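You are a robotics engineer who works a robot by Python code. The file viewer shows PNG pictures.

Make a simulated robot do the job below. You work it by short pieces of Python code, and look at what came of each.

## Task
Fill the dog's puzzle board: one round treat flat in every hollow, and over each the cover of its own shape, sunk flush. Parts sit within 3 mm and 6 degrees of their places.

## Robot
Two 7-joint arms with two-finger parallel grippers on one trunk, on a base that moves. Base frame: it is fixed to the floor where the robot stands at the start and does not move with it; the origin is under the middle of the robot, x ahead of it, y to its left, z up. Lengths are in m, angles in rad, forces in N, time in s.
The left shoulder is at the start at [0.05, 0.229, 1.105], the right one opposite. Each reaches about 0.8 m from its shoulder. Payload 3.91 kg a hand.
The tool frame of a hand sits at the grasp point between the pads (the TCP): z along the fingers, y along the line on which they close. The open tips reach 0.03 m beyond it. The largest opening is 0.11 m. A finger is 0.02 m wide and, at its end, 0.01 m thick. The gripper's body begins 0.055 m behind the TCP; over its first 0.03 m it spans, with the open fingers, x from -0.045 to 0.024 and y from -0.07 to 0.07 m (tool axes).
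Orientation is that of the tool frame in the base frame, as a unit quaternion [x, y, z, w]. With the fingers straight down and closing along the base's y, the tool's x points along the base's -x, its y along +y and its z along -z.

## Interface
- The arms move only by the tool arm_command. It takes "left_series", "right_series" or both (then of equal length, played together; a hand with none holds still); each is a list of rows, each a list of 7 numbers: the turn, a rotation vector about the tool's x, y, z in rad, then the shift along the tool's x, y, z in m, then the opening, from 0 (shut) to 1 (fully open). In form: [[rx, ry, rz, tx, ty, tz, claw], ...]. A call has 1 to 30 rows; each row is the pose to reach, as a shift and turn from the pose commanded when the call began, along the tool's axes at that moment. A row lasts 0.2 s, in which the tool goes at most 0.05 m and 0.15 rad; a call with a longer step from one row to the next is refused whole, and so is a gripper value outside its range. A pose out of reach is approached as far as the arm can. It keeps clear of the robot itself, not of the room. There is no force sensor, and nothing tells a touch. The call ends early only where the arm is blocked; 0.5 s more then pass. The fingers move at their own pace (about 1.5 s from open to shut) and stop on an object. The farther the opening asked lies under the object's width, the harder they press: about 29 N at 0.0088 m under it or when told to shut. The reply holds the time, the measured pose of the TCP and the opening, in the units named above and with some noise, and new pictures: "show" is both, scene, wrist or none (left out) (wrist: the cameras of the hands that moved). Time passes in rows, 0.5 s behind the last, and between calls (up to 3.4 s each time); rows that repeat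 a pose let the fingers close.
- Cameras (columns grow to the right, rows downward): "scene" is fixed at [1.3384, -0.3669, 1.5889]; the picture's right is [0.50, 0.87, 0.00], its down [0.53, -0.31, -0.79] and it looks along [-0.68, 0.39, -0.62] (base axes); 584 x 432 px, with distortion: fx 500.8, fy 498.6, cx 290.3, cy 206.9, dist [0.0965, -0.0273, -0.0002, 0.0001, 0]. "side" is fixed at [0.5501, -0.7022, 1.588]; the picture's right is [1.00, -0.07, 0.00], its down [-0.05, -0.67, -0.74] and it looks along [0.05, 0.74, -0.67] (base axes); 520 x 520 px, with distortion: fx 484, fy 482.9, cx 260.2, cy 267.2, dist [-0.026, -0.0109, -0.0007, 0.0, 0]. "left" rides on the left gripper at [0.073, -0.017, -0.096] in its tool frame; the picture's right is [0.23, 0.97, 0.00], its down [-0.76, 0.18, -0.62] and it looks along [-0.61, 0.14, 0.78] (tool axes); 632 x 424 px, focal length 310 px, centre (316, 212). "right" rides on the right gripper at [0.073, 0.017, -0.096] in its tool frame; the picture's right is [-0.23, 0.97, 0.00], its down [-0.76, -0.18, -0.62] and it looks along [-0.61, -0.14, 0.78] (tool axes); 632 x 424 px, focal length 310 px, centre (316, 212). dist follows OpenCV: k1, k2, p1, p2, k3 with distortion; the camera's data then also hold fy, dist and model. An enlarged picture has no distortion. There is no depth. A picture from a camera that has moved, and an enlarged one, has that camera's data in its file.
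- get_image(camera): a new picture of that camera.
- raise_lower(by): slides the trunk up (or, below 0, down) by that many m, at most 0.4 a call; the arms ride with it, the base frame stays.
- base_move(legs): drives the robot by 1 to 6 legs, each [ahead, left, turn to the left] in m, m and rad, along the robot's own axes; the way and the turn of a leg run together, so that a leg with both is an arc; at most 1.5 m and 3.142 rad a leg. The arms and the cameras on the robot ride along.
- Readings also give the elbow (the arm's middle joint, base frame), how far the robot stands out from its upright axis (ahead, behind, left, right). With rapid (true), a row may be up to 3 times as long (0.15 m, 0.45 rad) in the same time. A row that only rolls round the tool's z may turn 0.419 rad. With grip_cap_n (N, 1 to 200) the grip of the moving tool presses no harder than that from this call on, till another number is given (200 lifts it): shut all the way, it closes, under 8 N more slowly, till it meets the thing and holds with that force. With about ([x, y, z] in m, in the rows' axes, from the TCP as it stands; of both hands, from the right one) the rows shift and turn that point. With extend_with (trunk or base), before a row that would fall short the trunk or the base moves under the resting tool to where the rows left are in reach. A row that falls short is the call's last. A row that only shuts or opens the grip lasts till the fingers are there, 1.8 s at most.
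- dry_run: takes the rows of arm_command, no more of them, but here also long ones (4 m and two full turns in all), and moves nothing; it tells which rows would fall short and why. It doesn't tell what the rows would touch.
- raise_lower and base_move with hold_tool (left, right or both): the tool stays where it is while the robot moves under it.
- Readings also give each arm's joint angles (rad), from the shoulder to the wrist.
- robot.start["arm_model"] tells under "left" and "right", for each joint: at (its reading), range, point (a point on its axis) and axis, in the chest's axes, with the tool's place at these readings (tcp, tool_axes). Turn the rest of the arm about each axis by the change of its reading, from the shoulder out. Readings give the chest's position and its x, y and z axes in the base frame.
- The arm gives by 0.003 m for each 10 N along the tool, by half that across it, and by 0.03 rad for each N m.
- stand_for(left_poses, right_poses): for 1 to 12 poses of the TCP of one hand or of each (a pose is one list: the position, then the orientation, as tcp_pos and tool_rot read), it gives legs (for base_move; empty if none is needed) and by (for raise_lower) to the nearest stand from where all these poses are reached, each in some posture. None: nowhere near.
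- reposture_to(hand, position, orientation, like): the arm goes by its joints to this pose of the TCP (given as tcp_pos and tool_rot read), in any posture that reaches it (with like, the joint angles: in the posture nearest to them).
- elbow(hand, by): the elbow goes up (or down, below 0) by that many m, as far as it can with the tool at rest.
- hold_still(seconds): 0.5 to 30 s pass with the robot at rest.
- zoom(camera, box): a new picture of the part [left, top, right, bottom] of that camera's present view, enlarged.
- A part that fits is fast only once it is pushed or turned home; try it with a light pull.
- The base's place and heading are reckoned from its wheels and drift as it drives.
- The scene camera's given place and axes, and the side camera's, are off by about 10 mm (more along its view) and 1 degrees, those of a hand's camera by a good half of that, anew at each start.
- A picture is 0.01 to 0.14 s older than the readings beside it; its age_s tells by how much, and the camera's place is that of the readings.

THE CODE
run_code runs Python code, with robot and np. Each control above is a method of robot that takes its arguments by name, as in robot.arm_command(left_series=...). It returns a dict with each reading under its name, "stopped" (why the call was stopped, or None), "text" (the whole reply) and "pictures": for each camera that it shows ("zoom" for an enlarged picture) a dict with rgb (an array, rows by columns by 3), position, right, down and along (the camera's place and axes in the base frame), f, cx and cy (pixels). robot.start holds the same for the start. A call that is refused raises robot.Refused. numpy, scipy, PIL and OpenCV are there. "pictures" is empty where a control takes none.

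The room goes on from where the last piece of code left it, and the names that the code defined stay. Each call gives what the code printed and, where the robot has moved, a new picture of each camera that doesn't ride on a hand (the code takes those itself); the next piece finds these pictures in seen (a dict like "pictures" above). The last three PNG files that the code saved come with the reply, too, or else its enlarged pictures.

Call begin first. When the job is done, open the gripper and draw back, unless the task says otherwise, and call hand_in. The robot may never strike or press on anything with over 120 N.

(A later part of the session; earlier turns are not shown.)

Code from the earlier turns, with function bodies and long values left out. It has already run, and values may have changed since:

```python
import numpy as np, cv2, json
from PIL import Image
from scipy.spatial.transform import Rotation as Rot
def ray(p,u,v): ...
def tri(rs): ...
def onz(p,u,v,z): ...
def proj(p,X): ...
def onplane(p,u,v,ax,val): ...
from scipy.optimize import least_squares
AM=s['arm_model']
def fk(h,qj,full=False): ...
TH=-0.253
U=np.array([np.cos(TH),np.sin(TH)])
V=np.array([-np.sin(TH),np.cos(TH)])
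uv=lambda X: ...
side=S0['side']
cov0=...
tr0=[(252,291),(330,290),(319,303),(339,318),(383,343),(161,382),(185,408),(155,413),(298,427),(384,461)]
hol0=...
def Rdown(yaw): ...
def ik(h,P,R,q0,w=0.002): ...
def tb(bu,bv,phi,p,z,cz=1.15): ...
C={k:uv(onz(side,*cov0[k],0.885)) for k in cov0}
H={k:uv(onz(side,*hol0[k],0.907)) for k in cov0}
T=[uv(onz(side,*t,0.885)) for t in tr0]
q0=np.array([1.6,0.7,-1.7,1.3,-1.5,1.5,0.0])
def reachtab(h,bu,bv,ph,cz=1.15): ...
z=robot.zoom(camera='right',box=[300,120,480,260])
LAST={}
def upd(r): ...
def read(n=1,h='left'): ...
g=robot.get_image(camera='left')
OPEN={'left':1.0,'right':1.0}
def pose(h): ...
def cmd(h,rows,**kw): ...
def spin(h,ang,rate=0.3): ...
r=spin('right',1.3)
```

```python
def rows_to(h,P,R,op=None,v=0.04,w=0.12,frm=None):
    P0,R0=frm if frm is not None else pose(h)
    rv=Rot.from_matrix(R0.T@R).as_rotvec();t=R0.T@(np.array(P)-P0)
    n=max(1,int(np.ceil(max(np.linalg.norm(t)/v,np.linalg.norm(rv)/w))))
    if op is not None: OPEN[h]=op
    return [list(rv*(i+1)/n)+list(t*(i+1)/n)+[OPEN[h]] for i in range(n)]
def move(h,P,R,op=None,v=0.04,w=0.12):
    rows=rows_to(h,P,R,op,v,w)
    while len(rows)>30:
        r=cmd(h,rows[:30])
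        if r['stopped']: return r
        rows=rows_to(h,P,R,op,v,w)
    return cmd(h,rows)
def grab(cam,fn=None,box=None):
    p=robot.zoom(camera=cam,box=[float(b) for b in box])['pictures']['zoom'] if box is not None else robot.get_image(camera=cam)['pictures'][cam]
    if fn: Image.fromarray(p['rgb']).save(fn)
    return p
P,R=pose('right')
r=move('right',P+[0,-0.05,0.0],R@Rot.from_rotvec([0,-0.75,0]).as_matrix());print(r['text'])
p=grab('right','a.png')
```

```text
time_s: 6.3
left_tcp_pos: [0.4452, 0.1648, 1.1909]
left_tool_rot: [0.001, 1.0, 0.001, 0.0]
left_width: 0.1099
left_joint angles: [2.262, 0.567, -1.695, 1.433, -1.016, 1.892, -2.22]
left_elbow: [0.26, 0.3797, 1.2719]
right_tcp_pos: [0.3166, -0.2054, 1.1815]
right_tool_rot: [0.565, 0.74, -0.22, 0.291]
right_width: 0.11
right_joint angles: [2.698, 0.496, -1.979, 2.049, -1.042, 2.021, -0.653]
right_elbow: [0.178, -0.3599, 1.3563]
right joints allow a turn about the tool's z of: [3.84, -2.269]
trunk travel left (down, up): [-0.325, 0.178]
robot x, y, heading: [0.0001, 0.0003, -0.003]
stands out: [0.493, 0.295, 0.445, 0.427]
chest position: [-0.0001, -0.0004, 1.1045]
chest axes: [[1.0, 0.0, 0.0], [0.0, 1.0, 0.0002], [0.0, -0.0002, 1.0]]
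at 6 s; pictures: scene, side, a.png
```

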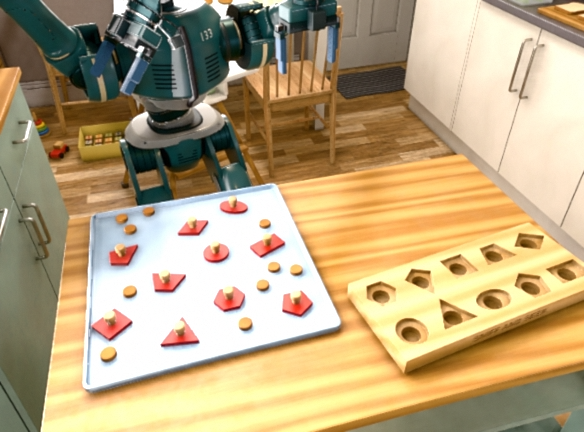

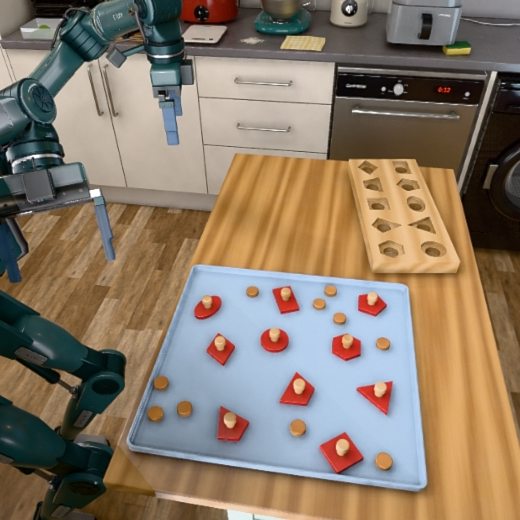

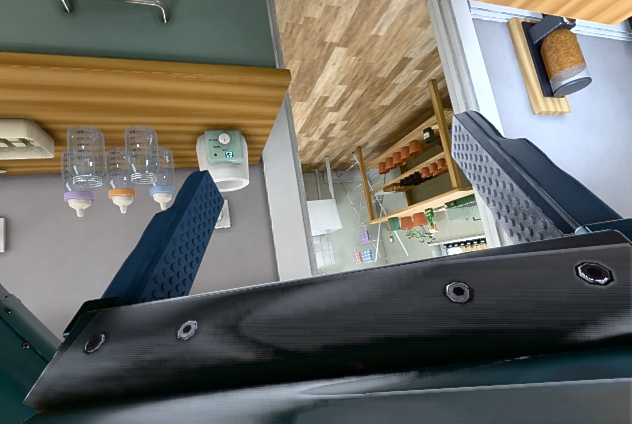

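```python
r=move('right',[0.24,-0.31,1.2],Rdown(-1.8));print(r['text'])
def base_pose(): return np.array(LAST['robot x, y, heading'])
def drive_to(xy,hd):
    x,y,h=base_pose();d=np.array(xy)-[x,y];c,s_=np.cos(h),np.sin(h)
    legs=[[c*d[0]+s_*d[1],-s_*d[0]+c*d[1],0.0]]
    if abs(hd-h)>0.01: legs.append([0.0,0.0,hd-h])
    r=upd(robot.base_move(legs=[[float(a) for a in l] for l in legs]))
    if r['stopped']: print('STOPPED',r['stopped'])
    return r
r=drive_to(0.13*U+0.12*V,TH-0.61);print(r['text'])
```

```text
time_s: 8.0
left_tcp_pos: [0.4453, 0.1653, 1.1908]
left_tool_rot: [0.001, 1.0, 0.001, 0.0]
left_width: 0.1099
left_joint angles: [2.262, 0.567, -1.695, 1.433, -1.016, 1.892, -2.22]
left_elbow: [0.26, 0.3797, 1.2719]
right_tcp_pos: [0.2571, -0.2867, 1.1963]
right_tool_rot: [0.753, 0.654, -0.043, 0.057]
right_width: 0.11
right_joint angles: [2.96, 1.037, -2.112, 2.066, -0.768, 2.009, -0.475]
right_elbow: [0.0919, -0.4871, 1.2726]
right hand out of reach, approached as far as the arm can: row 7 (row 7: joint 1, 6 at its end (1 is at the shoulder); short by 0.01 m and 0.052 rad)
right joints allow a turn about the tool's z of: [3.491, -2.443]
trunk travel left (down, up): [-0.325, 0.178]
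robot x, y, heading: [0.0001, 0.0003, -0.003]
stands out: [0.493, 0.295, 0.445, 0.557]
chest position: [-0.0, 0.0001, 1.1059]
chest axes: [[1.0, 0.0001, -0.0002], [-0.0001, 1.0, -0.0003], [0.0002, 0.0003, 1.0]]
time_s: 11.8
left_tcp_pos: [0.5672, -0.1544, 1.1911]
left_tool_rot: [0.426, 0.905, 0.0, 0.0]
left_width: 0.1099
left_joint angles: [2.262, 0.567, -1.695, 1.433, -1.016, 1.892, -2.22]
left_elbow: [0.6144, 0.123, 1.2749]
right_tcp_pos: [0.0974, -0.2968, 1.195]
right_tool_rot: [0.96, 0.27, -0.063, 0.033]
right_width: 0.11
right_joint angles: [2.96, 1.04, -2.11, 2.068, -0.768, 2.009, -0.475]
right_elbow: [-0.1611, -0.2959, 1.2704]
trunk travel left (down, up): [-0.325, 0.178]
robot x, y, heading: [0.1587, 0.0838, -0.886]
stands out: [0.493, 0.295, 0.445, 0.558]
chest position: [0.1578, 0.0835, 1.1052]
chest axes: [[0.6354, -0.7722, 0.0], [0.7722, 0.6354, -0.0002], [0.0002, 0.0001, 1.0]]
at 12 s; pictures: scene, side
```

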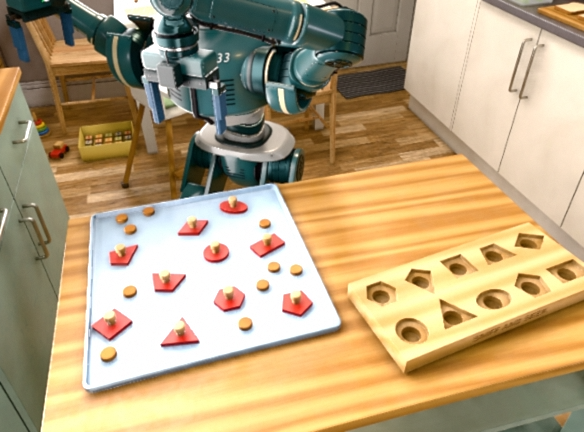

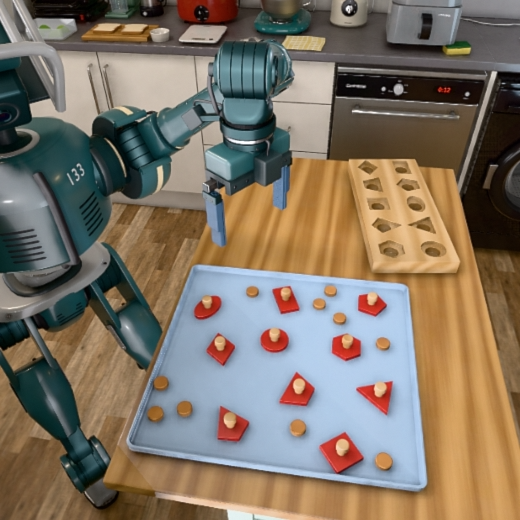

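```python
def yaw_of(R): return np.arctan2(-R[1,0],-R[0,0])
r=spin('left',-2.9)
P,R=pose('left');print(yaw_of(R))
r=move('left',[0.56,-0.12,1.15],Rdown(yaw_of(R)));print(r['text'])
p=grab('left','a.png')
```

```text
2.024393146503255
time_s: 15.0
left_tcp_pos: [0.5595, -0.1196, 1.1502]
left_tool_rot: [0.847, -0.532, 0.001, 0.0]
left_width: 0.1099
left_joint angles: [2.564, 0.621, -2.149, 1.695, -0.813, 1.595, 0.606]
left_elbow: [0.5939, 0.178, 1.3198]
right_tcp_pos: [0.0969, -0.2969, 1.1949]
right_tool_rot: [0.96, 0.27, -0.063, 0.033]
right_width: 0.11
right_joint angles: [2.96, 1.04, -2.11, 2.068, -0.768, 2.009, -0.475]
right_elbow: [-0.1649, -0.2965, 1.2703]
left joints allow a turn about the tool's z of: [3.84, -2.618]
trunk travel left (down, up): [-0.325, 0.178]
robot x, y, heading: [0.1586, 0.0838, -0.886]
stands out: [0.513, 0.295, 0.469, 0.558]
chest position: [0.1581, 0.0841, 1.1058]
chest axes: [[0.6351, -0.7724, 0.0001], [0.7724, 0.6351, 0.0001], [-0.0002, 0.0, 1.0]]
at 15 s; pictures: scene, side, a.png
```

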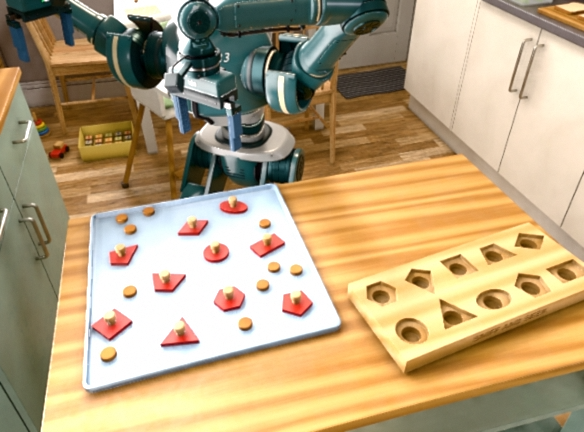

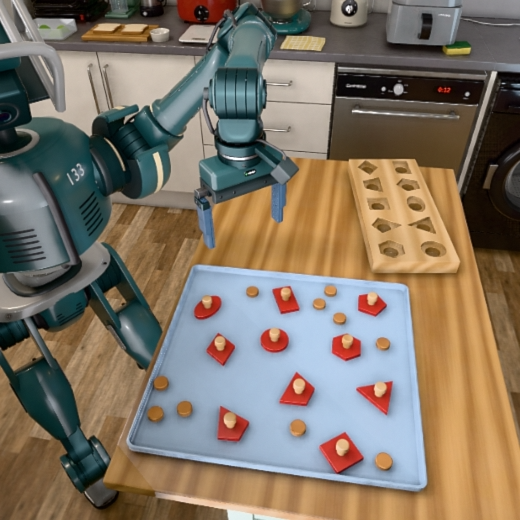

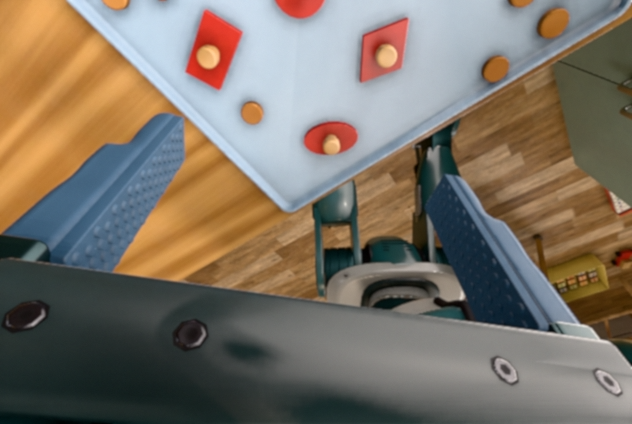

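```python
sc=grab('scene');sd=grab('side')
for a,b in [((328,288),(293,142)),((316,272),(303,165)),((322,226),(272,178))]:
    X,e=tri([ray(p,*a),ray(sc,*b)]);print(X,e,uv(X))
for a in [(190,274),(285,216),(400,155),(560,60)]: print('edge',uv(onz(p,*a,0.875)))
for a in [(328,288),(340,270),(360,264),(316,272),(316,250)]:
    print(a,[np.round(uv(onz(p,*a,z)),3) for z in (0.85,0.8,0.75)])
print(uv(base_pose()))
grab('left','a.png',[260,150,480,320]);
```

```text
[0.20228526 0.28561539 0.79155713] [0.0194, 0.0194] [0.12435341 0.32715701]
[0.20254746 0.32728713 0.70357654] [0.0109, 0.0109] [0.11417643 0.3675678 ]
[0.35502599 0.12857357 0.81084635] [0.0171, 0.0171] [0.31154085 0.21334695]
edge [0.41667141 0.42352399]
edge [0.41793092 0.19684111]
edge [0.40692504 0.00582126]
edge [ 0.40722553 -0.1890738 ]
(328, 288) [array([0.208, 0.263]), array([0.154, 0.299]), array([0.101, 0.335])]
(340, 270) [array([0.239, 0.213]), array([0.189, 0.243]), array([0.14 , 0.272])]
(360, 264) [array([0.23 , 0.173]), array([0.18 , 0.198]), array([0.129, 0.223])]
(316, 272) [array([0.261, 0.253]), array([0.215, 0.288]), array([0.168, 0.323])]
(316, 250) [array([0.31 , 0.218]), array([0.269, 0.248]), array([0.228, 0.278])]
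[0.13257516 0.1208314 ]
at 15 s; pictures: a.png
```

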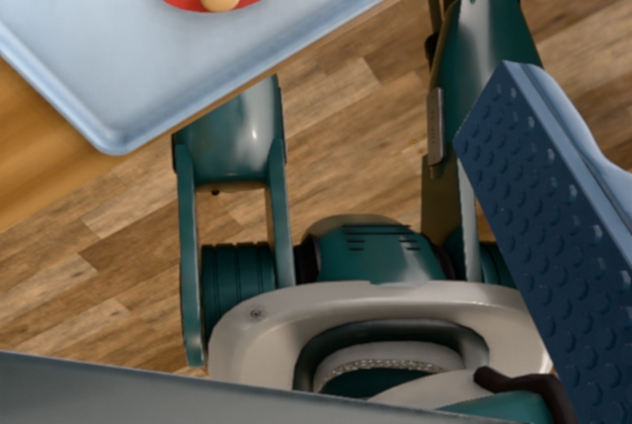

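```python
HD=base_pose()[2]
r=drive_to(0.235*U+0.075*V,HD);print(r['text']);print(uv(base_pose()))
r=move('left',[0.55,-0.10,1.15],Rdown(2.0));
p=grab('left','a.png')
for a in [(190,274),(285,216)]: print('edge',uv(onz(p,*a,0.875)))
```

```text
STOPPED stopped in leg 1: the robot was blocked (the scanner: something stands in the base's way); the commanded pose is now the measured one
time_s: 20.1
left_tcp_pos: [0.6413, -0.1846, 1.15]
left_tool_rot: [0.846, -0.533, 0.0, -0.001]
left_width: 0.1099
left_joint angles: [2.562, 0.62, -2.149, 1.691, -0.812, 1.597, 0.604]
left_elbow: [0.6726, 0.1145, 1.3178]
right_tcp_pos: [0.1792, -0.3622, 1.1956]
right_tool_rot: [0.96, 0.27, -0.063, 0.033]
right_width: 0.11
right_joint angles: [2.96, 1.04, -2.11, 2.068, -0.768, 2.009, -0.475]
right_elbow: [-0.0803, -0.3593, 1.2687]
trunk travel left (down, up): [-0.325, 0.178]
robot x, y, heading: [0.2379, 0.0203, -0.887]
stands out: [0.514, 0.295, 0.469, 0.558]
chest position: [0.2383, 0.0177, 1.106]
chest axes: [[0.6347, -0.7727, 0.0], [0.7727, 0.6347, 0.0], [0.0, 0.0, 1.0]]
stopped in leg 1: the robot was blocked (the scanner: something stands in the base's way); the commanded pose is now the measured one
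[0.22524537 0.07920242]
edge [0.41406874 0.44126906]
edge [0.41073144 0.21572848]
at 21 s; pictures: scene, side, a.png
```

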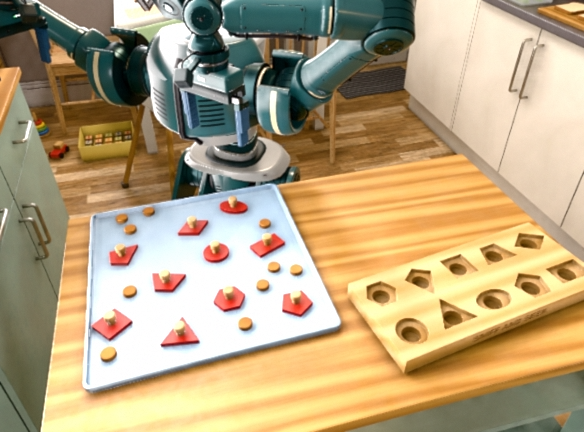

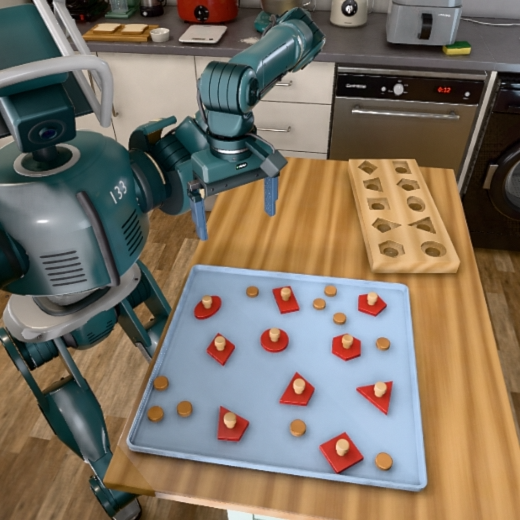

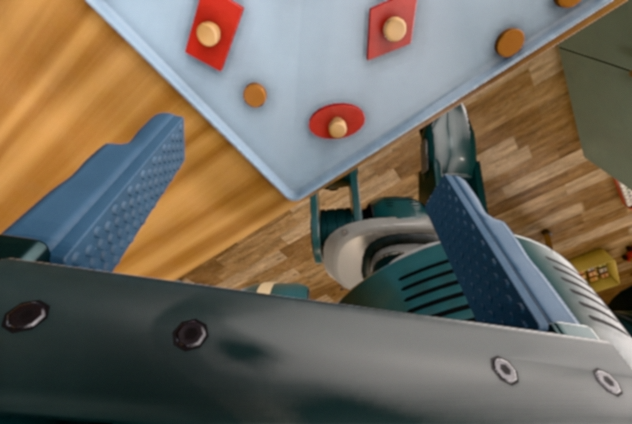

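```python
r=upd(robot.raise_lower(by=0.04));print(r['stopped'],r['chest position'])
r=drive_to(0.218*U+0.05*V,base_pose()[2]);print(r['text']);print(uv(base_pose()))
```

```text
None [0.2386, 0.0195, 1.1433]
time_s: 23.7
left_tcp_pos: [0.5355, -0.1277, 1.1884]
left_tool_rot: [0.842, -0.539, 0.002, 0.0]
left_width: 0.1099
left_joint angles: [2.669, 0.787, -1.943, 2.087, -0.717, 1.628, 0.918]
left_elbow: [0.6631, 0.1461, 1.3444]
right_tcp_pos: [0.1658, -0.3901, 1.2364]
right_tool_rot: [0.96, 0.27, -0.063, 0.033]
right_width: 0.11
right_joint angles: [2.964, 1.037, -2.114, 2.061, -0.766, 2.011, -0.478]
right_elbow: [-0.0969, -0.3888, 1.3121]
trunk travel left (down, up): [-0.364, 0.139]
robot x, y, heading: [0.2242, -0.0086, -0.884]
stands out: [0.391, 0.295, 0.502, 0.558]
chest position: [0.2247, -0.0077, 1.1438]
chest axes: [[0.635, -0.7725, -0.0002], [0.7725, 0.635, 0.0005], [-0.0003, -0.0004, 1.0]]
[0.21921545 0.04779318]
at 24 s; pictures: scene, side
```

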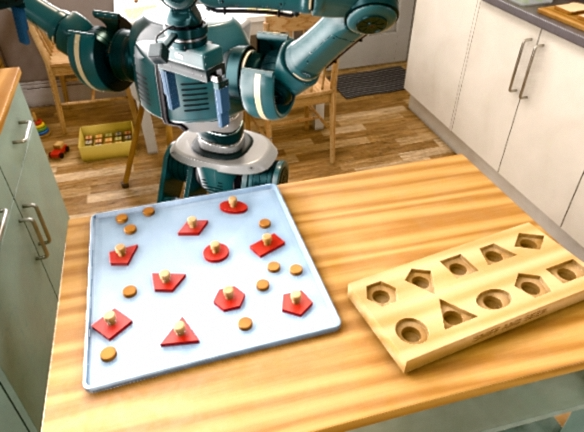

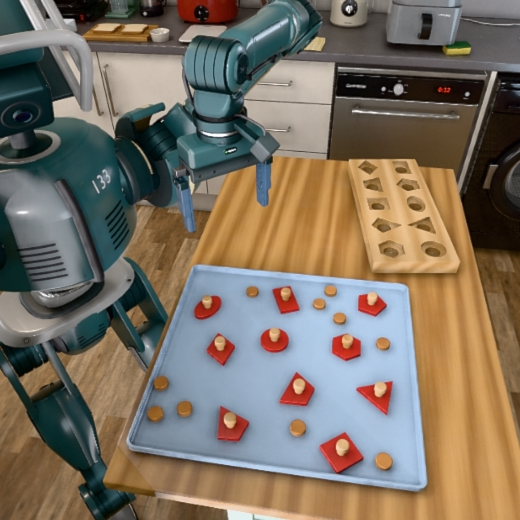

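```python
def xy(p): return p[0]*U+p[1]*V
def shoulder():
    A=np.array(LAST['chest axes']);return np.array(LAST['chest position'])+A@np.array([0.05,0.229,0])
print(shoulder(),uv(shoulder()))
r=move('left',[*xy([0.735,0.09]),1.02],Rdown(2.4));print(r['text'])
p=grab('left','a.png')
for t in T: print(np.round(proj(p,[*xy(t),0.885])),end=' ')
c=proj(p,[*xy(T[3]),0.885])[0]
z=grab('left','b.png',[c[0]-75,c[1]-50,c[0]+75,c[1]+50])
```

```text
[0.0795475 0.17634   1.1436934] [0.03287558 0.19063787]
time_s: 25.7
left_tcp_pos: [0.7345, -0.0965, 1.0192]
left_tool_rot: [0.932, -0.362, -0.002, -0.001]
left_width: 0.1099
left_joint angles: [2.293, 1.222, -2.192, 1.991, -1.332, 1.541, 0.834]
left_elbow: [0.7151, 0.203, 1.214]
right_tcp_pos: [0.1658, -0.3899, 1.2366]
right_tool_rot: [0.96, 0.27, -0.063, 0.033]
right_width: 0.11
right_joint angles: [2.965, 1.035, -2.112, 2.059, -0.764, 2.012, -0.48]
right_elbow: [-0.094, -0.389, 1.3109]
left joints allow a turn about the tool's z of: [3.84, -2.094]
trunk travel left (down, up): [-0.364, 0.139]
robot x, y, heading: [0.2241, -0.0088, -0.884]
stands out: [0.489, 0.295, 0.584, 0.557]
chest position: [0.2253, -0.0089, 1.1419]
chest axes: [[0.635, -0.7725, 0.0], [0.7725, 0.635, 0.0001], [-0.0001, -0.0001, 1.0]]
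[[311. 259.]] [[221. 136.]] [[277. 145.]] [[301.  82.]] [[ 342. -102.]] [[535. 285.]] [[586. 247.]] [[592. 271.]] [[661.  61.]] [[ 892. -307.]]
at 26 s; pictures: scene, side, a.png, b.png
```

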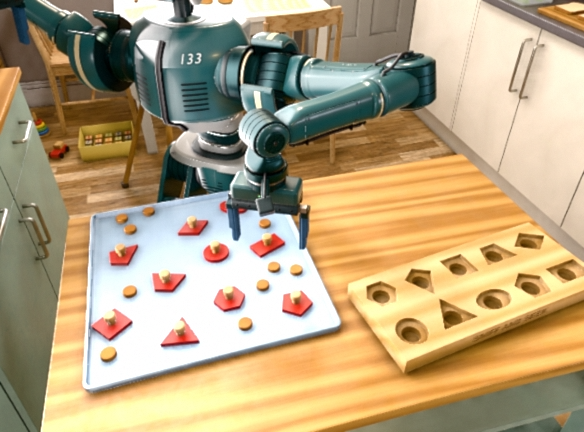

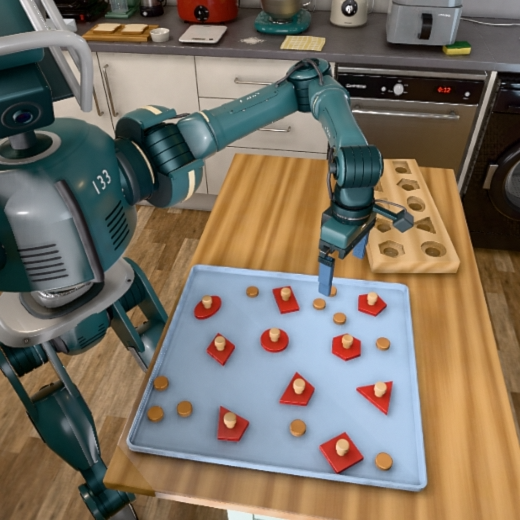

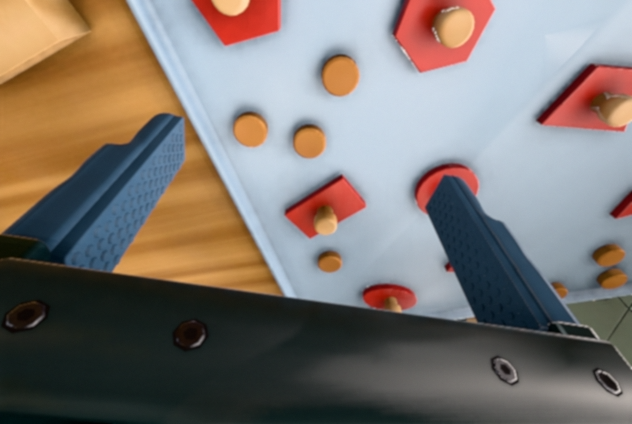

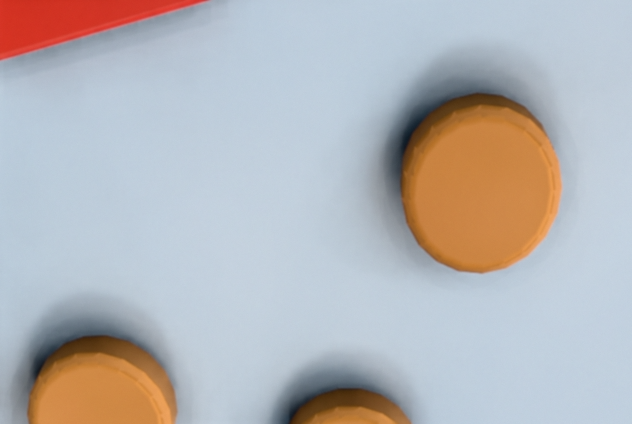

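```python
def shoulder():
    A=np.array(LAST['chest axes']);return np.array(LAST['chest position'])+A.T@np.array([0.05,0.229,0])
off=onz(p,340,75,0.885)[:2]-xy(T[3]);print(off)
TP=[np.r_[xy(t)+off,0.882] for t in T]
def chroma(rgb):
    a=rgb.astype(float);return (a[...,0]-a[...,2])/(a.sum(-1)+30)
def blob_contour(z,thr=0.12,near=None):
    c=cv2.GaussianBlur(chroma(z['rgb']),(0,0),1.0)
    m=(c>thr).astype(np.uint8)
    n,lab,st,ce=cv2.connectedComponentsWithStats(m)
    Hh,W=m.shape;near=near if near is not None else (W/2,Hh/2)
    best=None
    for i in range(1,n):
        x,y,w,h,a=st[i]
        if a<800 or x<=1 or y<=1 or x+w>=W-1 or y+h>=Hh-1: continue
        d=np.hypot(*(ce[i]-near))
        if best is None or d<best[0]: best=(d,i)
    if best is None: return None
    cs,_=cv2.findContours((lab==best[1]).astype(np.uint8),cv2.RETR_EXTERNAL,cv2.CHAIN_APPROX_NONE)
    c=max(cs,key=len)
    sol=cv2.contourArea(c)/cv2.contourArea(cv2.convexHull(c))
    e=cv2.fitEllipse(c);ea=np.pi*e[1][0]*e[1][1]/4
    if sol<0.975 or abs(cv2.contourArea(c)/ea-1)>0.03: return None
    return c[:,0,:].astype(float)
# mask of the gripper in the left picture (open)
GM=np.zeros((424,632),np.uint8)
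cv2.fillPoly(GM,[np.array([(0,228),(100,142),(128,138),(160,108),(190,114),(190,165),(120,270),(300,292),(470,315),(422,210),(442,170),(468,174),(490,212),(510,218),(565,318),(632,335),(632,424),(0,424)])],1)
def visible(c,m=20):
    u,v=int(c[0]),int(c[1])
    return m<=u<632-m and m<=v<424-m and not GM[v-m:v+m,u-m:u+m].any()
def zbox(c,w):
    h=w*424/632;l=min(max(c[0]-w/2,0),632-w);t=min(max(c[1]-h/2,0),424-h);return [l,t,l+w,t+h]
OBS=[]
def collect(tag):
    p=grab('left');n=0
    for i,X in enumerate(TP):
        dist=(X-p['position'])@p['along']
        if dist<0.03 or np.linalg.norm(X-p['position'])>0.36: continue
        c=proj(p,X)[0];rad=0.014*310/dist
        if not visible(c,int(rad*1.1)): continue
        z=grab('left',None,zbox(c,max(106,rad*6)))
        k=blob_contour(z,near=proj(z,X)[0])
        if k is None: continue
        if np.linalg.norm(onz(z,*k.mean(0),X[2])-X)>0.018: continue
        OBS.append(dict(tag=tag,i=i,cam={a:b for a,b in z.items() if a!='rgb'},k=k,pose=pose('left')));n+=1
    return n
print(collect(0))
c0=(TP[2]+TP[3])[:2]/2
views=[(0,0,0.98,2.4),(0.03,0,1.0,1.6),(0.03,0,1.0,0.8),(0.02,0.02,1.06,0.8),(0,0,0.97,1.6),(0,0,1.0,3.2),(0,0,1.0,4.0),(-0.03,0.0,1.06,4.4),(0,0,0.97,3.6),(0.02,-0.06,1.08,2.8),(0.04,-0.1,1.0,2.4)]
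for j,(dx,dy,z_,yw) in enumerate(views):
    r=move('left',[c0[0]+dx,c0[1]+dy,z_],Rdown(yw));read()
    print(j+1,collect(j+1),r['left_joint angles'],[l for l in r['text'].split('\n') if 'reach' in l])
```

```text
[-0.00920944 -0.02630988]
4
1 3 [2.162, 1.241, -2.157, 2.056, -1.422, 1.47, 0.895] []
2 3 [2.129, 1.251, -2.066, 1.95, -1.401, 1.543, -0.007] []
3 3 [2.112, 1.25, -2.046, 1.944, -1.401, 1.55, -0.81] []
4 3 [2.264, 1.292, -2.004, 1.972, -1.311, 1.716, -0.801] []
5 3 [2.075, 1.248, -2.101, 2.053, -1.452, 1.463, 0.101] []
6 3 [2.159, 1.243, -2.098, 2.047, -1.396, 1.524, 1.695] []
7 2 [2.189, 1.241, -2.126, 2.046, -1.384, 1.518, 2.489] []
8 2 [2.349, 1.201, -2.086, 2.086, -1.239, 1.632, 2.967] []
9 3 [2.126, 1.239, -2.157, 2.051, -1.435, 1.45, 2.093] []
10 3 [2.196, 1.009, -1.977, 1.758, -1.232, 1.646, 1.23] []
11 4 [1.993, 0.911, -2.012, 1.649, -1.328, 1.454, 0.806] []
at 49 s; pictures: scene, side, 122_zoom.png, 123_zoom.png, 124_zoom.png
```

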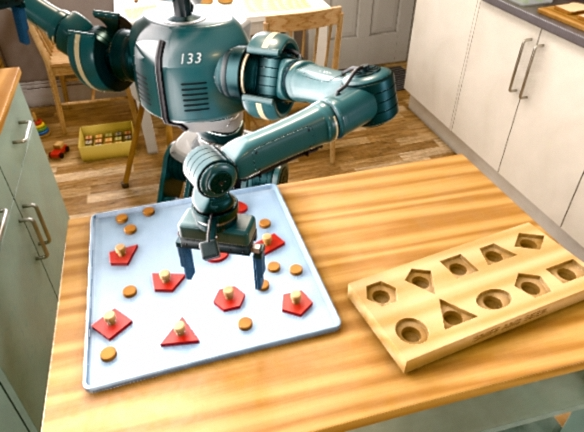

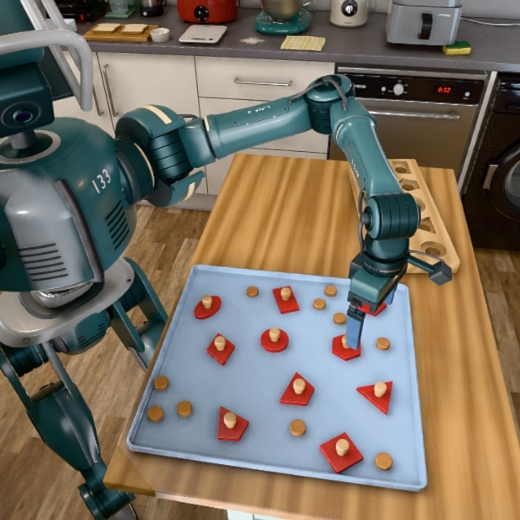

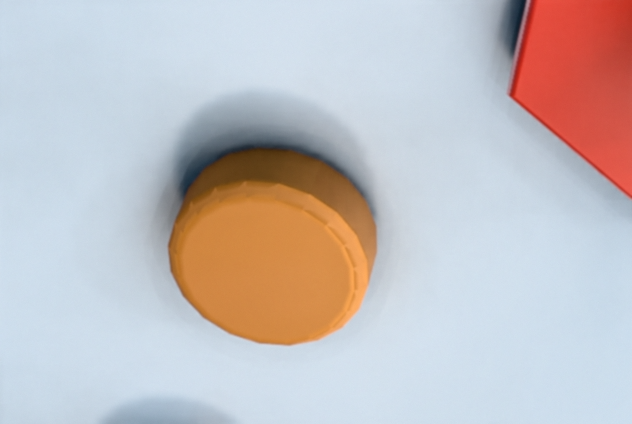

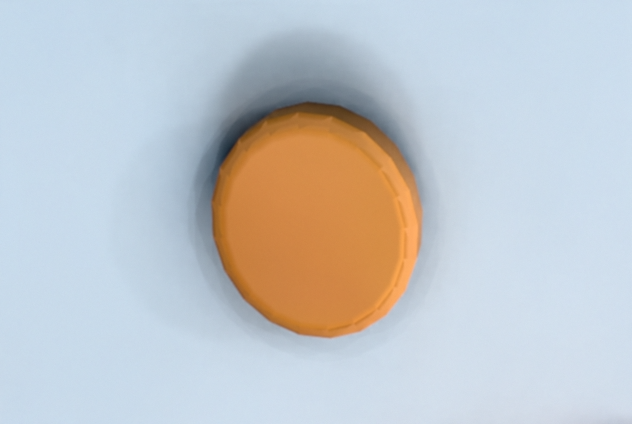

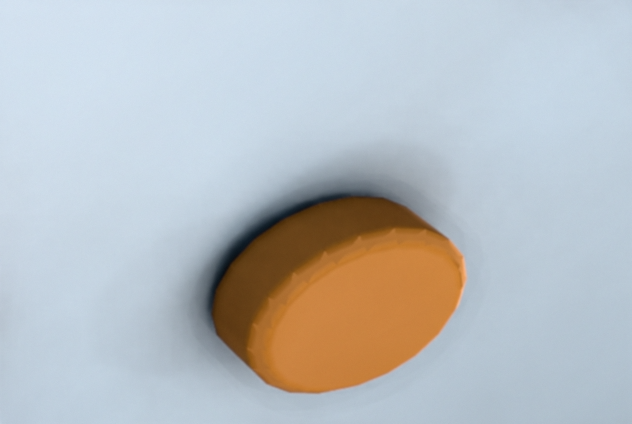

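```python
def corr(cam,d):
    Rc=np.c_[cam['right'],cam['down'],cam['along']]
    u_,_,vt=np.linalg.svd(Rc);Rc=u_@vt
    R2=Rc@Rot.from_rotvec(d[:3]).as_matrix()
    o=dict(cam);o['position']=cam['position']+Rc@d[3:6];o['right'],o['down'],o['along']=R2.T
    return o
ANG=np.linspace(0,2*np.pi,24,endpoint=False);DIRS=np.c_[np.cos(ANG),np.sin(ANG)]
a72=np.linspace(0,2*np.pi,72,endpoint=False);CIR=np.c_[np.cos(a72),np.sin(a72),0*a72]
def treat_pts(X,r,h,ch=0.001): # X = centre of the underside
    return np.vstack([X+CIR*r,X+CIR*r+[0,0,h-ch],X+CIR*(r-ch)+[0,0,h]])
def sup(pts): return (pts@DIRS.T).max(0)
ids=sorted({o['i'] for o in OBS})
def res(x,ret=False):
    out=[]
    for o in OBS:
        j=ids.index(o['i']);cam=corr(o['cam'],x[:6]);X=np.r_[x[9+2*j:11+2*j],x[8]]
        e=(sup(proj(cam,treat_pts(X,x[6],x[7])))-sup(o['k']+0.5)-0.4)*((X-cam['position'])@cam['along'])/cam['f']*1000
        out.append(e)
    return out if ret else np.concatenate(out)
x0=np.r_[np.zeros(6),0.012,0.008,0.878,np.concatenate([TP[i][:2] for i in ids])]
rs=least_squares(res,x0,x_scale=0.001)
x=rs.x;print(np.round(x[:9],5),np.sqrt(np.mean(rs.fun**2)))
cov_=np.linalg.inv(rs.jac.T@rs.jac)*np.mean(rs.fun**2)*12;print(np.round(np.sqrt(np.diag(cov_))[:9],5))
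for o,e in zip(OBS,res(x,True)): print(o['tag'],o['i'],np.round(e@DIRS/12,2),round(e.mean(),2),end=' | ')
print();print({i:np.round(x[9+2*j:11+2*j],4) for j,i in enumerate(ids)})
```

```text
[-0.0042   0.01385 -0.00413 -0.00228 -0.00378  0.01264  0.01248  0.00898
  0.88156] 0.6209362119008756
[0.00302 0.00299 0.00328 0.0007  0.01848 0.02337 0.00013 0.00078 0.02994]
0 0 [-0. -0.] -0.02 | 0 1 [-0.18 -0.18] 0.02 | 0 2 [-0.27 -0.31] 0.03 | 0 3 [-0.2  -0.43] 0.04 | 1 1 [ 0.41 -0.72] -0.12 | 1 2 [-0.15 -0.92] -0.09 | 1 3 [-0.32 -0.56] -0.12 | 2 1 [-0.74 -0.34] -0.02 | 2 2 [-0.99 -0.24] -0.03 | 2 3 [-0.86 -0.22] -0.01 | 3 1 [0.73 0.35] 0.02 | 3 2 [0.53 0.47] 0.01 | 3 3 [0.49 0.41] 0.0 | 4 1 [ 0.5  -0.84] 0.05 | 4 2 [ 0.3  -0.72] 0.04 | 4 3 [ 0.26 -0.74] 0.03 | 5 1 [0.22 1.57] -0.02 | 5 2 [0.01 1.59] -0.03 | 5 3 [0.1  1.52] -0.03 | 6 1 [ 0.52 -0.51] -0.04 | 6 2 [ 0.45 -0.85] -0.0 | 6 3 [ 0.39 -0.8 ] -0.0 | 7 2 [-0.19 -0.05] 0.01 | 7 3 [-0.16 -0.08] 0.0 | 8 2 [-1.25  1.44] -0.07 | 8 3 [-1.36  1.3 ] -0.06 | 9 2 [-0.22 -0.42] 0.06 | 9 3 [ 0.03 -0.38] 0.06 | 9 4 [ 0.34 -0.26] 0.07 | 10 1 [ 0.25 -0.08] 0.05 | 10 2 [ 0.28 -0.12] 0.06 | 10 3 [ 0.48 -0.22] 0.07 | 11 2 [0.16 0.51] -0.01 | 11 3 [0.15 0.44] -0.0 | 11 4 [0.26 0.4 ] 0.01 | 11 8 [-0.  0.] 0.02 | 
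{0: array([ 0.5757, -0.027 ]), 1: array([ 0.7339, -0.0416]), 2: array([ 0.7047, -0.0751]), 3: array([ 0.7365, -0.1165]), 4: array([ 0.802 , -0.1854]), 8: array([ 0.6237, -0.3349])}
at 49 s; pictures: none, as the robot has not moved
```

```python
for j,i in enumerate(ids): TP[i]=np.r_[x[9+2*j:11+2*j],0.882]
PA=np.array([*c0,0.99]);RA=Rdown(2.4);t0=len(OBS)
for j,d in enumerate([(0.03,0,0),(-0.03,0,0),(0,0.03,0),(0,-0.03,0),(0,0,0.03),(0,0,-0.02),(0,0,0.03)]):
    move('left',PA+d,RA);r=move('left',PA,RA);read();n0=len(OBS);collect(20+j)
    es=res(x,True)[n0:]
    P,R=pose('left')
    print(d,np.round((P-PA)*1000,1),np.round(Rot.from_matrix(R@RA.T).as_rotvec()*1000,1),[np.round(e@DIRS/12,2) for e in es],LAST['chest position'],LAST['robot x, y, heading'])
```

```text
(0.03, 0, 0) [0.3 0.6 1. ] [ 1.9 -0.7  2.5] [array([ 0.6 , -0.15]), array([ 0.24, -0.16]), array([ 0.16, -0.34]), array([ 0.17, -0.49])] [0.2251, -0.0084, 1.1463] [0.2241, -0.0088, -0.884]
(-0.03, 0, 0) [ 0.2  0.2 -1.3] [5.9 4.1 0.6] [array([0.65, 0.41]), array([0.55, 0.68]), array([0.27, 0.51]), array([0.23, 0.57])] [0.2249, -0.0084, 1.1463] [0.2241, -0.0088, -0.884]
(0, 0.03, 0) [-1.5  0.1  1.1] [ 1.9 -0.7  3.2] [array([-0.35, -1.39]), array([-0.17, -0.51]), array([-0.58, -0.75]), array([-0.71, -0.5 ])] [0.225, -0.0083, 1.1463] [0.2241, -0.0088, -0.884]
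(0, -0.03, 0) [ 0.9  0.6 -1.3] [-1.9  0.7 -3.8] [array([-0.32,  1.28]), array([-0.54,  0.82]), array([-0.5 ,  0.75]), array([-0.33,  0.52])] [0.2249, -0.0085, 1.1434] [0.2241, -0.0088, -0.884]
(0, 0, 0.03) [ 0.2 -0.2  0.7] [ 3.7 -1.4  3.2] [array([-0.21, -0.01]), array([-0.59, -0.32]), array([-0.58, -0.44]), array([-0.48, -0.7 ])] [0.2249, -0.0084, 1.1434] [0.2241, -0.0088, -0.884]
(0, 0, -0.02) [ 0.8 -0.7 -1.3] [-8.6  5.5 -5.7] [array([1.59, 0.26]), array([1.16, 0.41]), array([1.04, 0.18]), array([1.  , 0.03])] [0.2247, -0.0089, 1.1401] [0.2241, -0.0088, -0.884]
(0, 0, 0.03) [-1.5  0.8  0.2] [-1.1  2.6 -3.8] [array([-0.52,  0.84]), array([-0.44,  1.18]), array([-0.77,  1.  ]), array([-0.84,  1.13])] [0.2247, -0.0089, 1.1401] [0.2241, -0.0088, -0.884]
at 62 s; pictures: scene, side, 179_zoom.png, 180_zoom.png, 181_zoom.png
```

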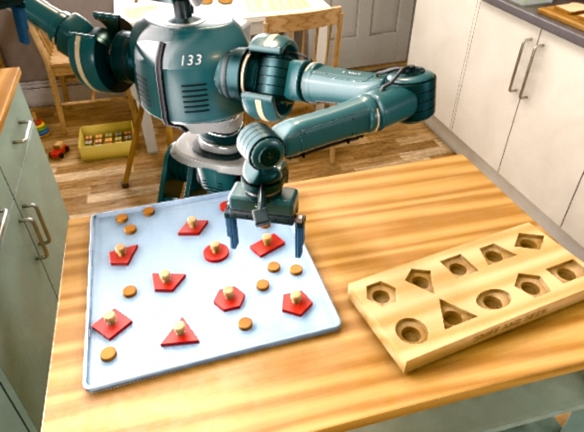

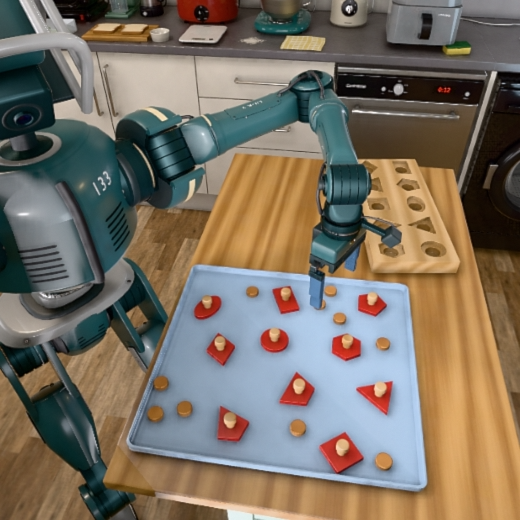

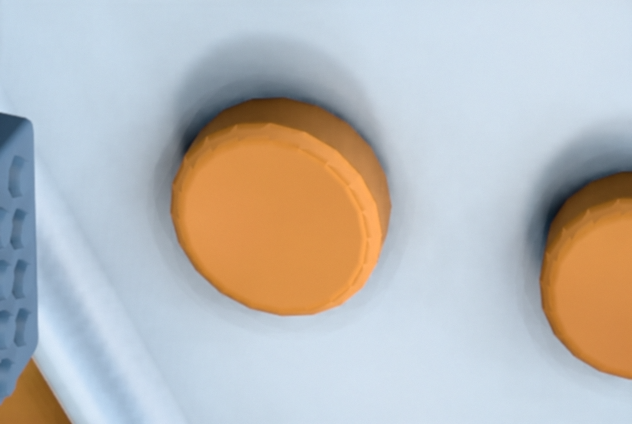

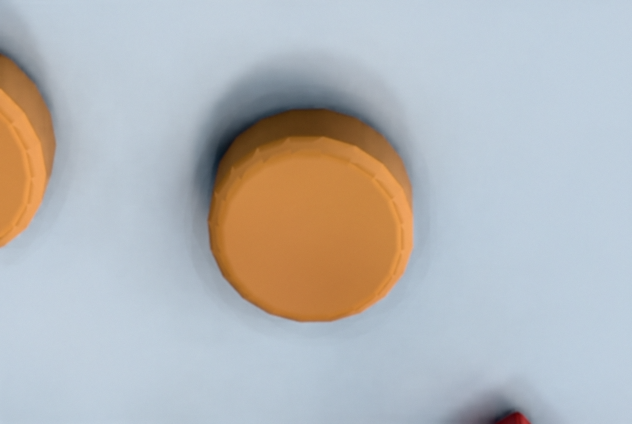

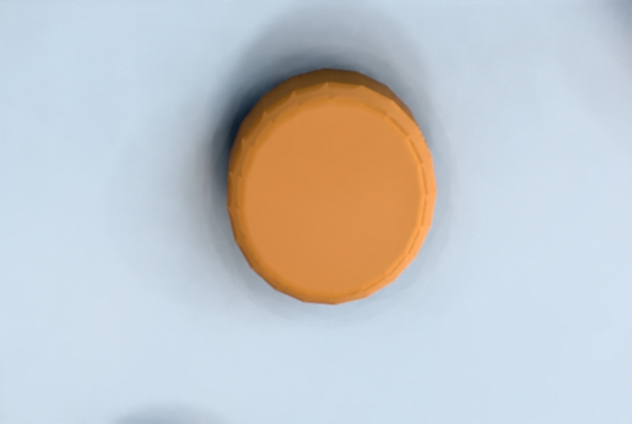

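```python
CMD=list(pose('left'));LOG=[]
def go(P=None,R=None,op=None,v=0.04,w=0.12,hold=0,**kw):
    P=CMD[0] if P is None else np.array(P,float);R=CMD[1] if R is None else R
    while True:
        rows=rows_to('left',P,R,op,v,w,frm=CMD)
        last=len(rows)+hold<=30
        rows=rows+[rows[-1]]*hold if last else rows[:min(30,len(rows)-1)]
        r=cmd('left',rows,**kw)
        rv=np.array(rows[-1][:3]);t=np.array(rows[-1][3:6])
        CMD[0]=CMD[0]+CMD[1]@t;CMD[1]=CMD[1]@Rot.from_rotvec(rv).as_matrix()
        bad=[l for l in r['text'].split('\n') if 'reach' in l or 'blocked' in l]
        if bad or r['stopped']:
            print('!!',bad,r['stopped']);CMD[0],CMD[1]=pose('left');LOG.clear();r['bad']=True;return r
        if last: break
    Pm,Rm=pose('left');LOG.append(np.r_[Pm-CMD[0],Rot.from_matrix(Rm@CMD[1].T).as_rotvec()])
    r['bad']=False
    return r
go(PA,RA)
p=grab('left');boxes=[zbox(proj(p,TP[i])[0],130) for i in (1,3)]
def cen(z):
    k=blob_contour(z);M=cv2.moments(k.astype(np.float32));return np.array([M['m10'],M['m01']])/M['m00']
for j,d in enumerate([(0.03,0,0),(-0.03,0,0),(0,0.03,0),(0,-0.03,0),(0,0,0.03),(0,0,-0.02),(0,0,0.03),(0,0,0.003),(0.002,0,0),(-0.002,0,0)]):
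    go(PA+d,RA);r=go(PA,RA)
    zs=[grab('left',None,b) for b in boxes];c1=[cen(z) for z in zs];read();c2=cen(grab('left',None,boxes[0]))
    print(d,np.round(LOG[-1]*1000,1),np.round(np.r_[c1[0],c1[1],c2]*0.21/zs[0]['f']*1000,2),LAST['chest position'][2])
grab('left','a.png');
```

```text
(0.03, 0, 0) [-0.8 -0.2 -2.6  2.7 -9.6  2.5] [36.77 30.45 43.17 27.6  37.02 30.21] 1.1421
(-0.03, 0, 0) [ 1.3 -0.2 -0.3  4.1 -5.9  3.2] [38.12 30.23 44.57 27.5  37.68 29.82] 1.1421
(0, 0.03, 0) [ 0.4 -1.5 -0.7  6.  -6.6  5.1] [36.71 29.64 43.16 26.76 37.2  29.55] 1.1451
(0, -0.03, 0) [-0.6 -1.3 -0.4  3.4 -7.8  3.2] [37.36 29.79 43.63 26.89 37.6  29.56] 1.1451
(0, 0, 0.03) [ 1.4 -1.3 -0.4  3.4 -7.8  3.2] [37.99 30.63 44.15 28.11 37.86 30.35] 1.1444
(0, 0, -0.02) [ 0.5 -0.7  0.   3.4 -7.8  3.2] [37.74 29.99 44.01 27.31 37.78 29.93] 1.1444
(0, 0, 0.03) [ 1.1 -0.3  0.9  5.3 -8.5  3.2] [38.81 30.25 45.11 27.68 38.65 29.97] 1.1444
(0, 0, 0.003) [ 1.5 -0.9  1.1  3.4 -7.8  3.2] [38.78 29.95 44.81 27.45 38.7  29.99] 1.1444
(0.002, 0, 0) [ 0.2 -0.7 -0.8  3.4 -7.8  3.2] [37.58 30.17 43.92 27.39 38.05 30.01] 1.1444
(-0.002, 0, 0) [ 0.4 -0.1 -0.7  3.4 -7.8  3.2] [37.82 30.16 44.15 27.44 37.89 29.93] 1.1446
at 79 s; pictures: scene, side, a.png
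```

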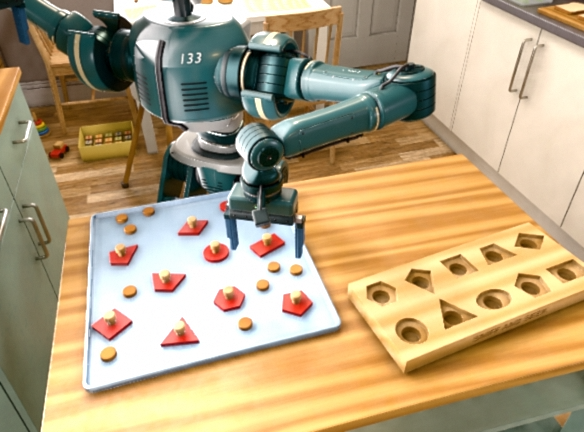

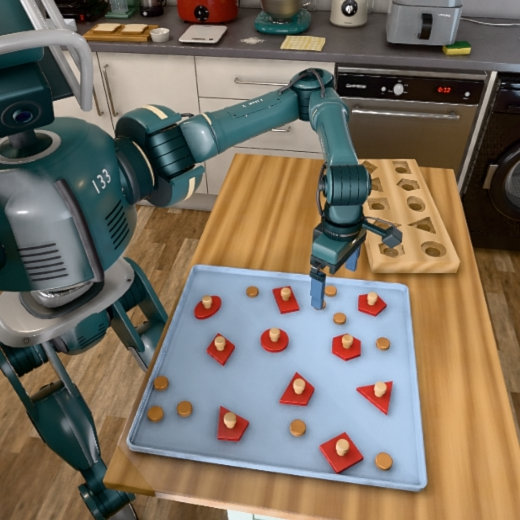

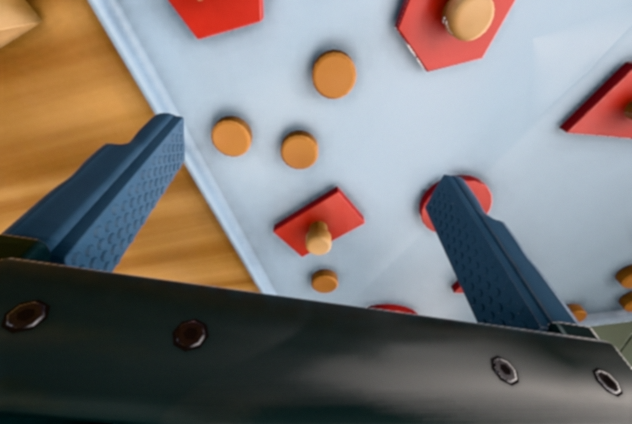

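```python
def rebias(n=6):
    m=np.mean(LOG[-n:],0);CMD[0]=CMD[0]+m[:3];CMD[1]=Rot.from_rotvec(m[3:]).as_matrix()@CMD[1];LOG.clear();return np.round(m*1000,1)
print(rebias(10));go(PA,RA)
for d in [(0.03,0,0),(-0.03,0,0),(0,0,0.03)]:
    go(PA+d,RA);r=go(PA,RA)
    for k in range(6):
        z=grab('left',None,boxes[1]);c=cen(z);P,R=pose('left')
        pr=proj(corr(z,x[:6]),np.r_[TP[3][:2],x[8]+x[7]/2])[0]
        print(d,LAST['time_s'],np.round((P-PA)*1000,1),np.round(Rot.from_matrix(R@RA.T).as_rotvec()*1000,1),np.round(c*0.21/z['f']*1000,2),np.round((c-pr)*0.21/z['f']*1000,2),np.round(z['position'],4),np.round(z['along'],4))
        upd(robot.hold_still(seconds=0.5 if k<3 else 1.5))
grab('left','a.png');
```

```text
[ 0.4 -0.5 -0.   4.  -8.   3.2]
(0.03, 0, 0) 81.1 [-1.4  0.9 -1.4] [-4.  -4.9 -5.7] [42.76 24.25] [-0.84 -1.5 ] [ 0.7869 -0.1339  1.0858] [-0.5398  0.3044 -0.7848]
(0.03, 0, 0) 81.6 [-1.1  0.8 -1.5] [-4.5 -0.4 -5.7] [42.8  24.67] [ 0.09 -0.33] [ 0.7864 -0.1342  1.086 ] [-0.5407  0.3046 -0.7841]
(0.03, 0, 0) 82.1 [-1.1  0.8 -1.6] [-4.5 -0.4 -5.7] [42.79 24.64] [ 0.04 -0.32] [ 0.7864 -0.1342  1.086 ] [-0.5407  0.3049 -0.7841]
(0.03, 0, 0) 82.6 [-1.1  0.8 -1.5] [-3.7  1.4 -5.7] [42.76 24.64] [ 0.07 -0.25] [ 0.7863 -0.1342  1.086 ] [-0.5406  0.3048 -0.7841]
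(0.03, 0, 0) 84.1 [-1.1  0.8 -1.5] [-4.5 -0.4 -3.8] [42.78 24.64] [ 0.06 -0.37] [ 0.7864 -0.1342  1.086 ] [-0.5406  0.3047 -0.7841]
(0.03, 0, 0) 85.6 [-1.1  0.8 -1.5] [-4.5 -0.4 -3.8] [42.78 24.64] [ 0.06 -0.33] [ 0.7864 -0.1342  1.0861] [-0.5406  0.3047 -0.7841]
(-0.03, 0, 0) 88.4 [ 0.3  0.1 -1. ] [-3.7  1.4 -3.8] [43.73 26.37] [-1.12 -0.2 ] [ 0.7895 -0.1336  1.0874] [-0.5434  0.3059 -0.7818]
(-0.03, 0, 0) 88.9 [-0.1 -0.1 -1. ] [-4.5 -0.4 -3.8] [43.2  25.92] [ 0.77 -2.42] [ 0.7887 -0.1357  1.0857] [-0.5414  0.3046 -0.7836]
(-0.03, 0, 0) 89.4 [-0.1 -0.1 -1. ] [-4.5 -0.4 -5.7] [43.14 25.92] [ 0.86 -2.41] [ 0.7886 -0.1358  1.0857] [-0.5412  0.3047 -0.7837]
(-0.03, 0, 0) 89.9 [-0.1 -0.1 -1. ] [-1.9  0.7 -3.8] [43.15 25.93] [ 0.87 -2.39] [ 0.7886 -0.1358  1.0857] [-0.5413  0.3047 -0.7837]
(-0.03, 0, 0) 91.4 [-0.1 -0.1 -1. ] [-1.9  0.7 -3.8] [43.18 25.92] [ 0.83 -2.33] [ 0.7886 -0.1357  1.0857] [-0.5414  0.3046 -0.7837]
(-0.03, 0, 0) 92.9 [-0.1 -0.1 -1. ] [-1.9  0.7 -3.8] [43.18 25.92] [ 0.81 -2.32] [ 0.7886 -0.1357  1.0857] [-0.5414  0.3047 -0.7837]
(0, 0, 0.03) 95.6 [-0.8 -0.6 -0.8] [-3.7  1.4 -3.8] [42.68 25.  ] [0.7  0.02] [ 0.7871 -0.1346  1.0865] [-0.5443  0.3034 -0.7821]
(0, 0, 0.03) 96.1 [-0.6 -0.6 -1.1] [-4.5 -0.4 -3.8] [42.6  25.21] [ 0.6  -0.15] [ 0.7872 -0.1346  1.0863] [-0.5438  0.3031 -0.7825]
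(0, 0, 0.03) 96.6 [-0.6 -0.6 -1.1] [-4.5 -0.4 -3.8] [42.66 25.21] [ 0.58 -0.21] [ 0.7873 -0.1346  1.0863] [-0.5439  0.3032 -0.7824]
(0, 0, 0.03) 97.1 [-0.6 -0.6 -1.1] [-4.5 -0.4 -3.8] [42.64 25.22] [ 0.55 -0.23] [ 0.7873 -0.1346  1.0863] [-0.5438  0.3032 -0.7825]
(0, 0, 0.03) 98.6 [-0.6 -0.6 -1.1] [-4.5 -0.4 -3.8] [42.62 25.21] [ 0.54 -0.24] [ 0.7873 -0.1346  1.0863] [-0.5438  0.3032 -0.7825]
(0, 0, 0.03) 100.1 [-0.6 -0.6 -1.1] [-4.5 -0.4 -3.8] [42.61 25.21] [ 0.53 -0.23] [ 0.7873 -0.1346  1.0863] [-0.5438  0.3032 -0.7825]
at 102 s; pictures: scene, side, a.png
```

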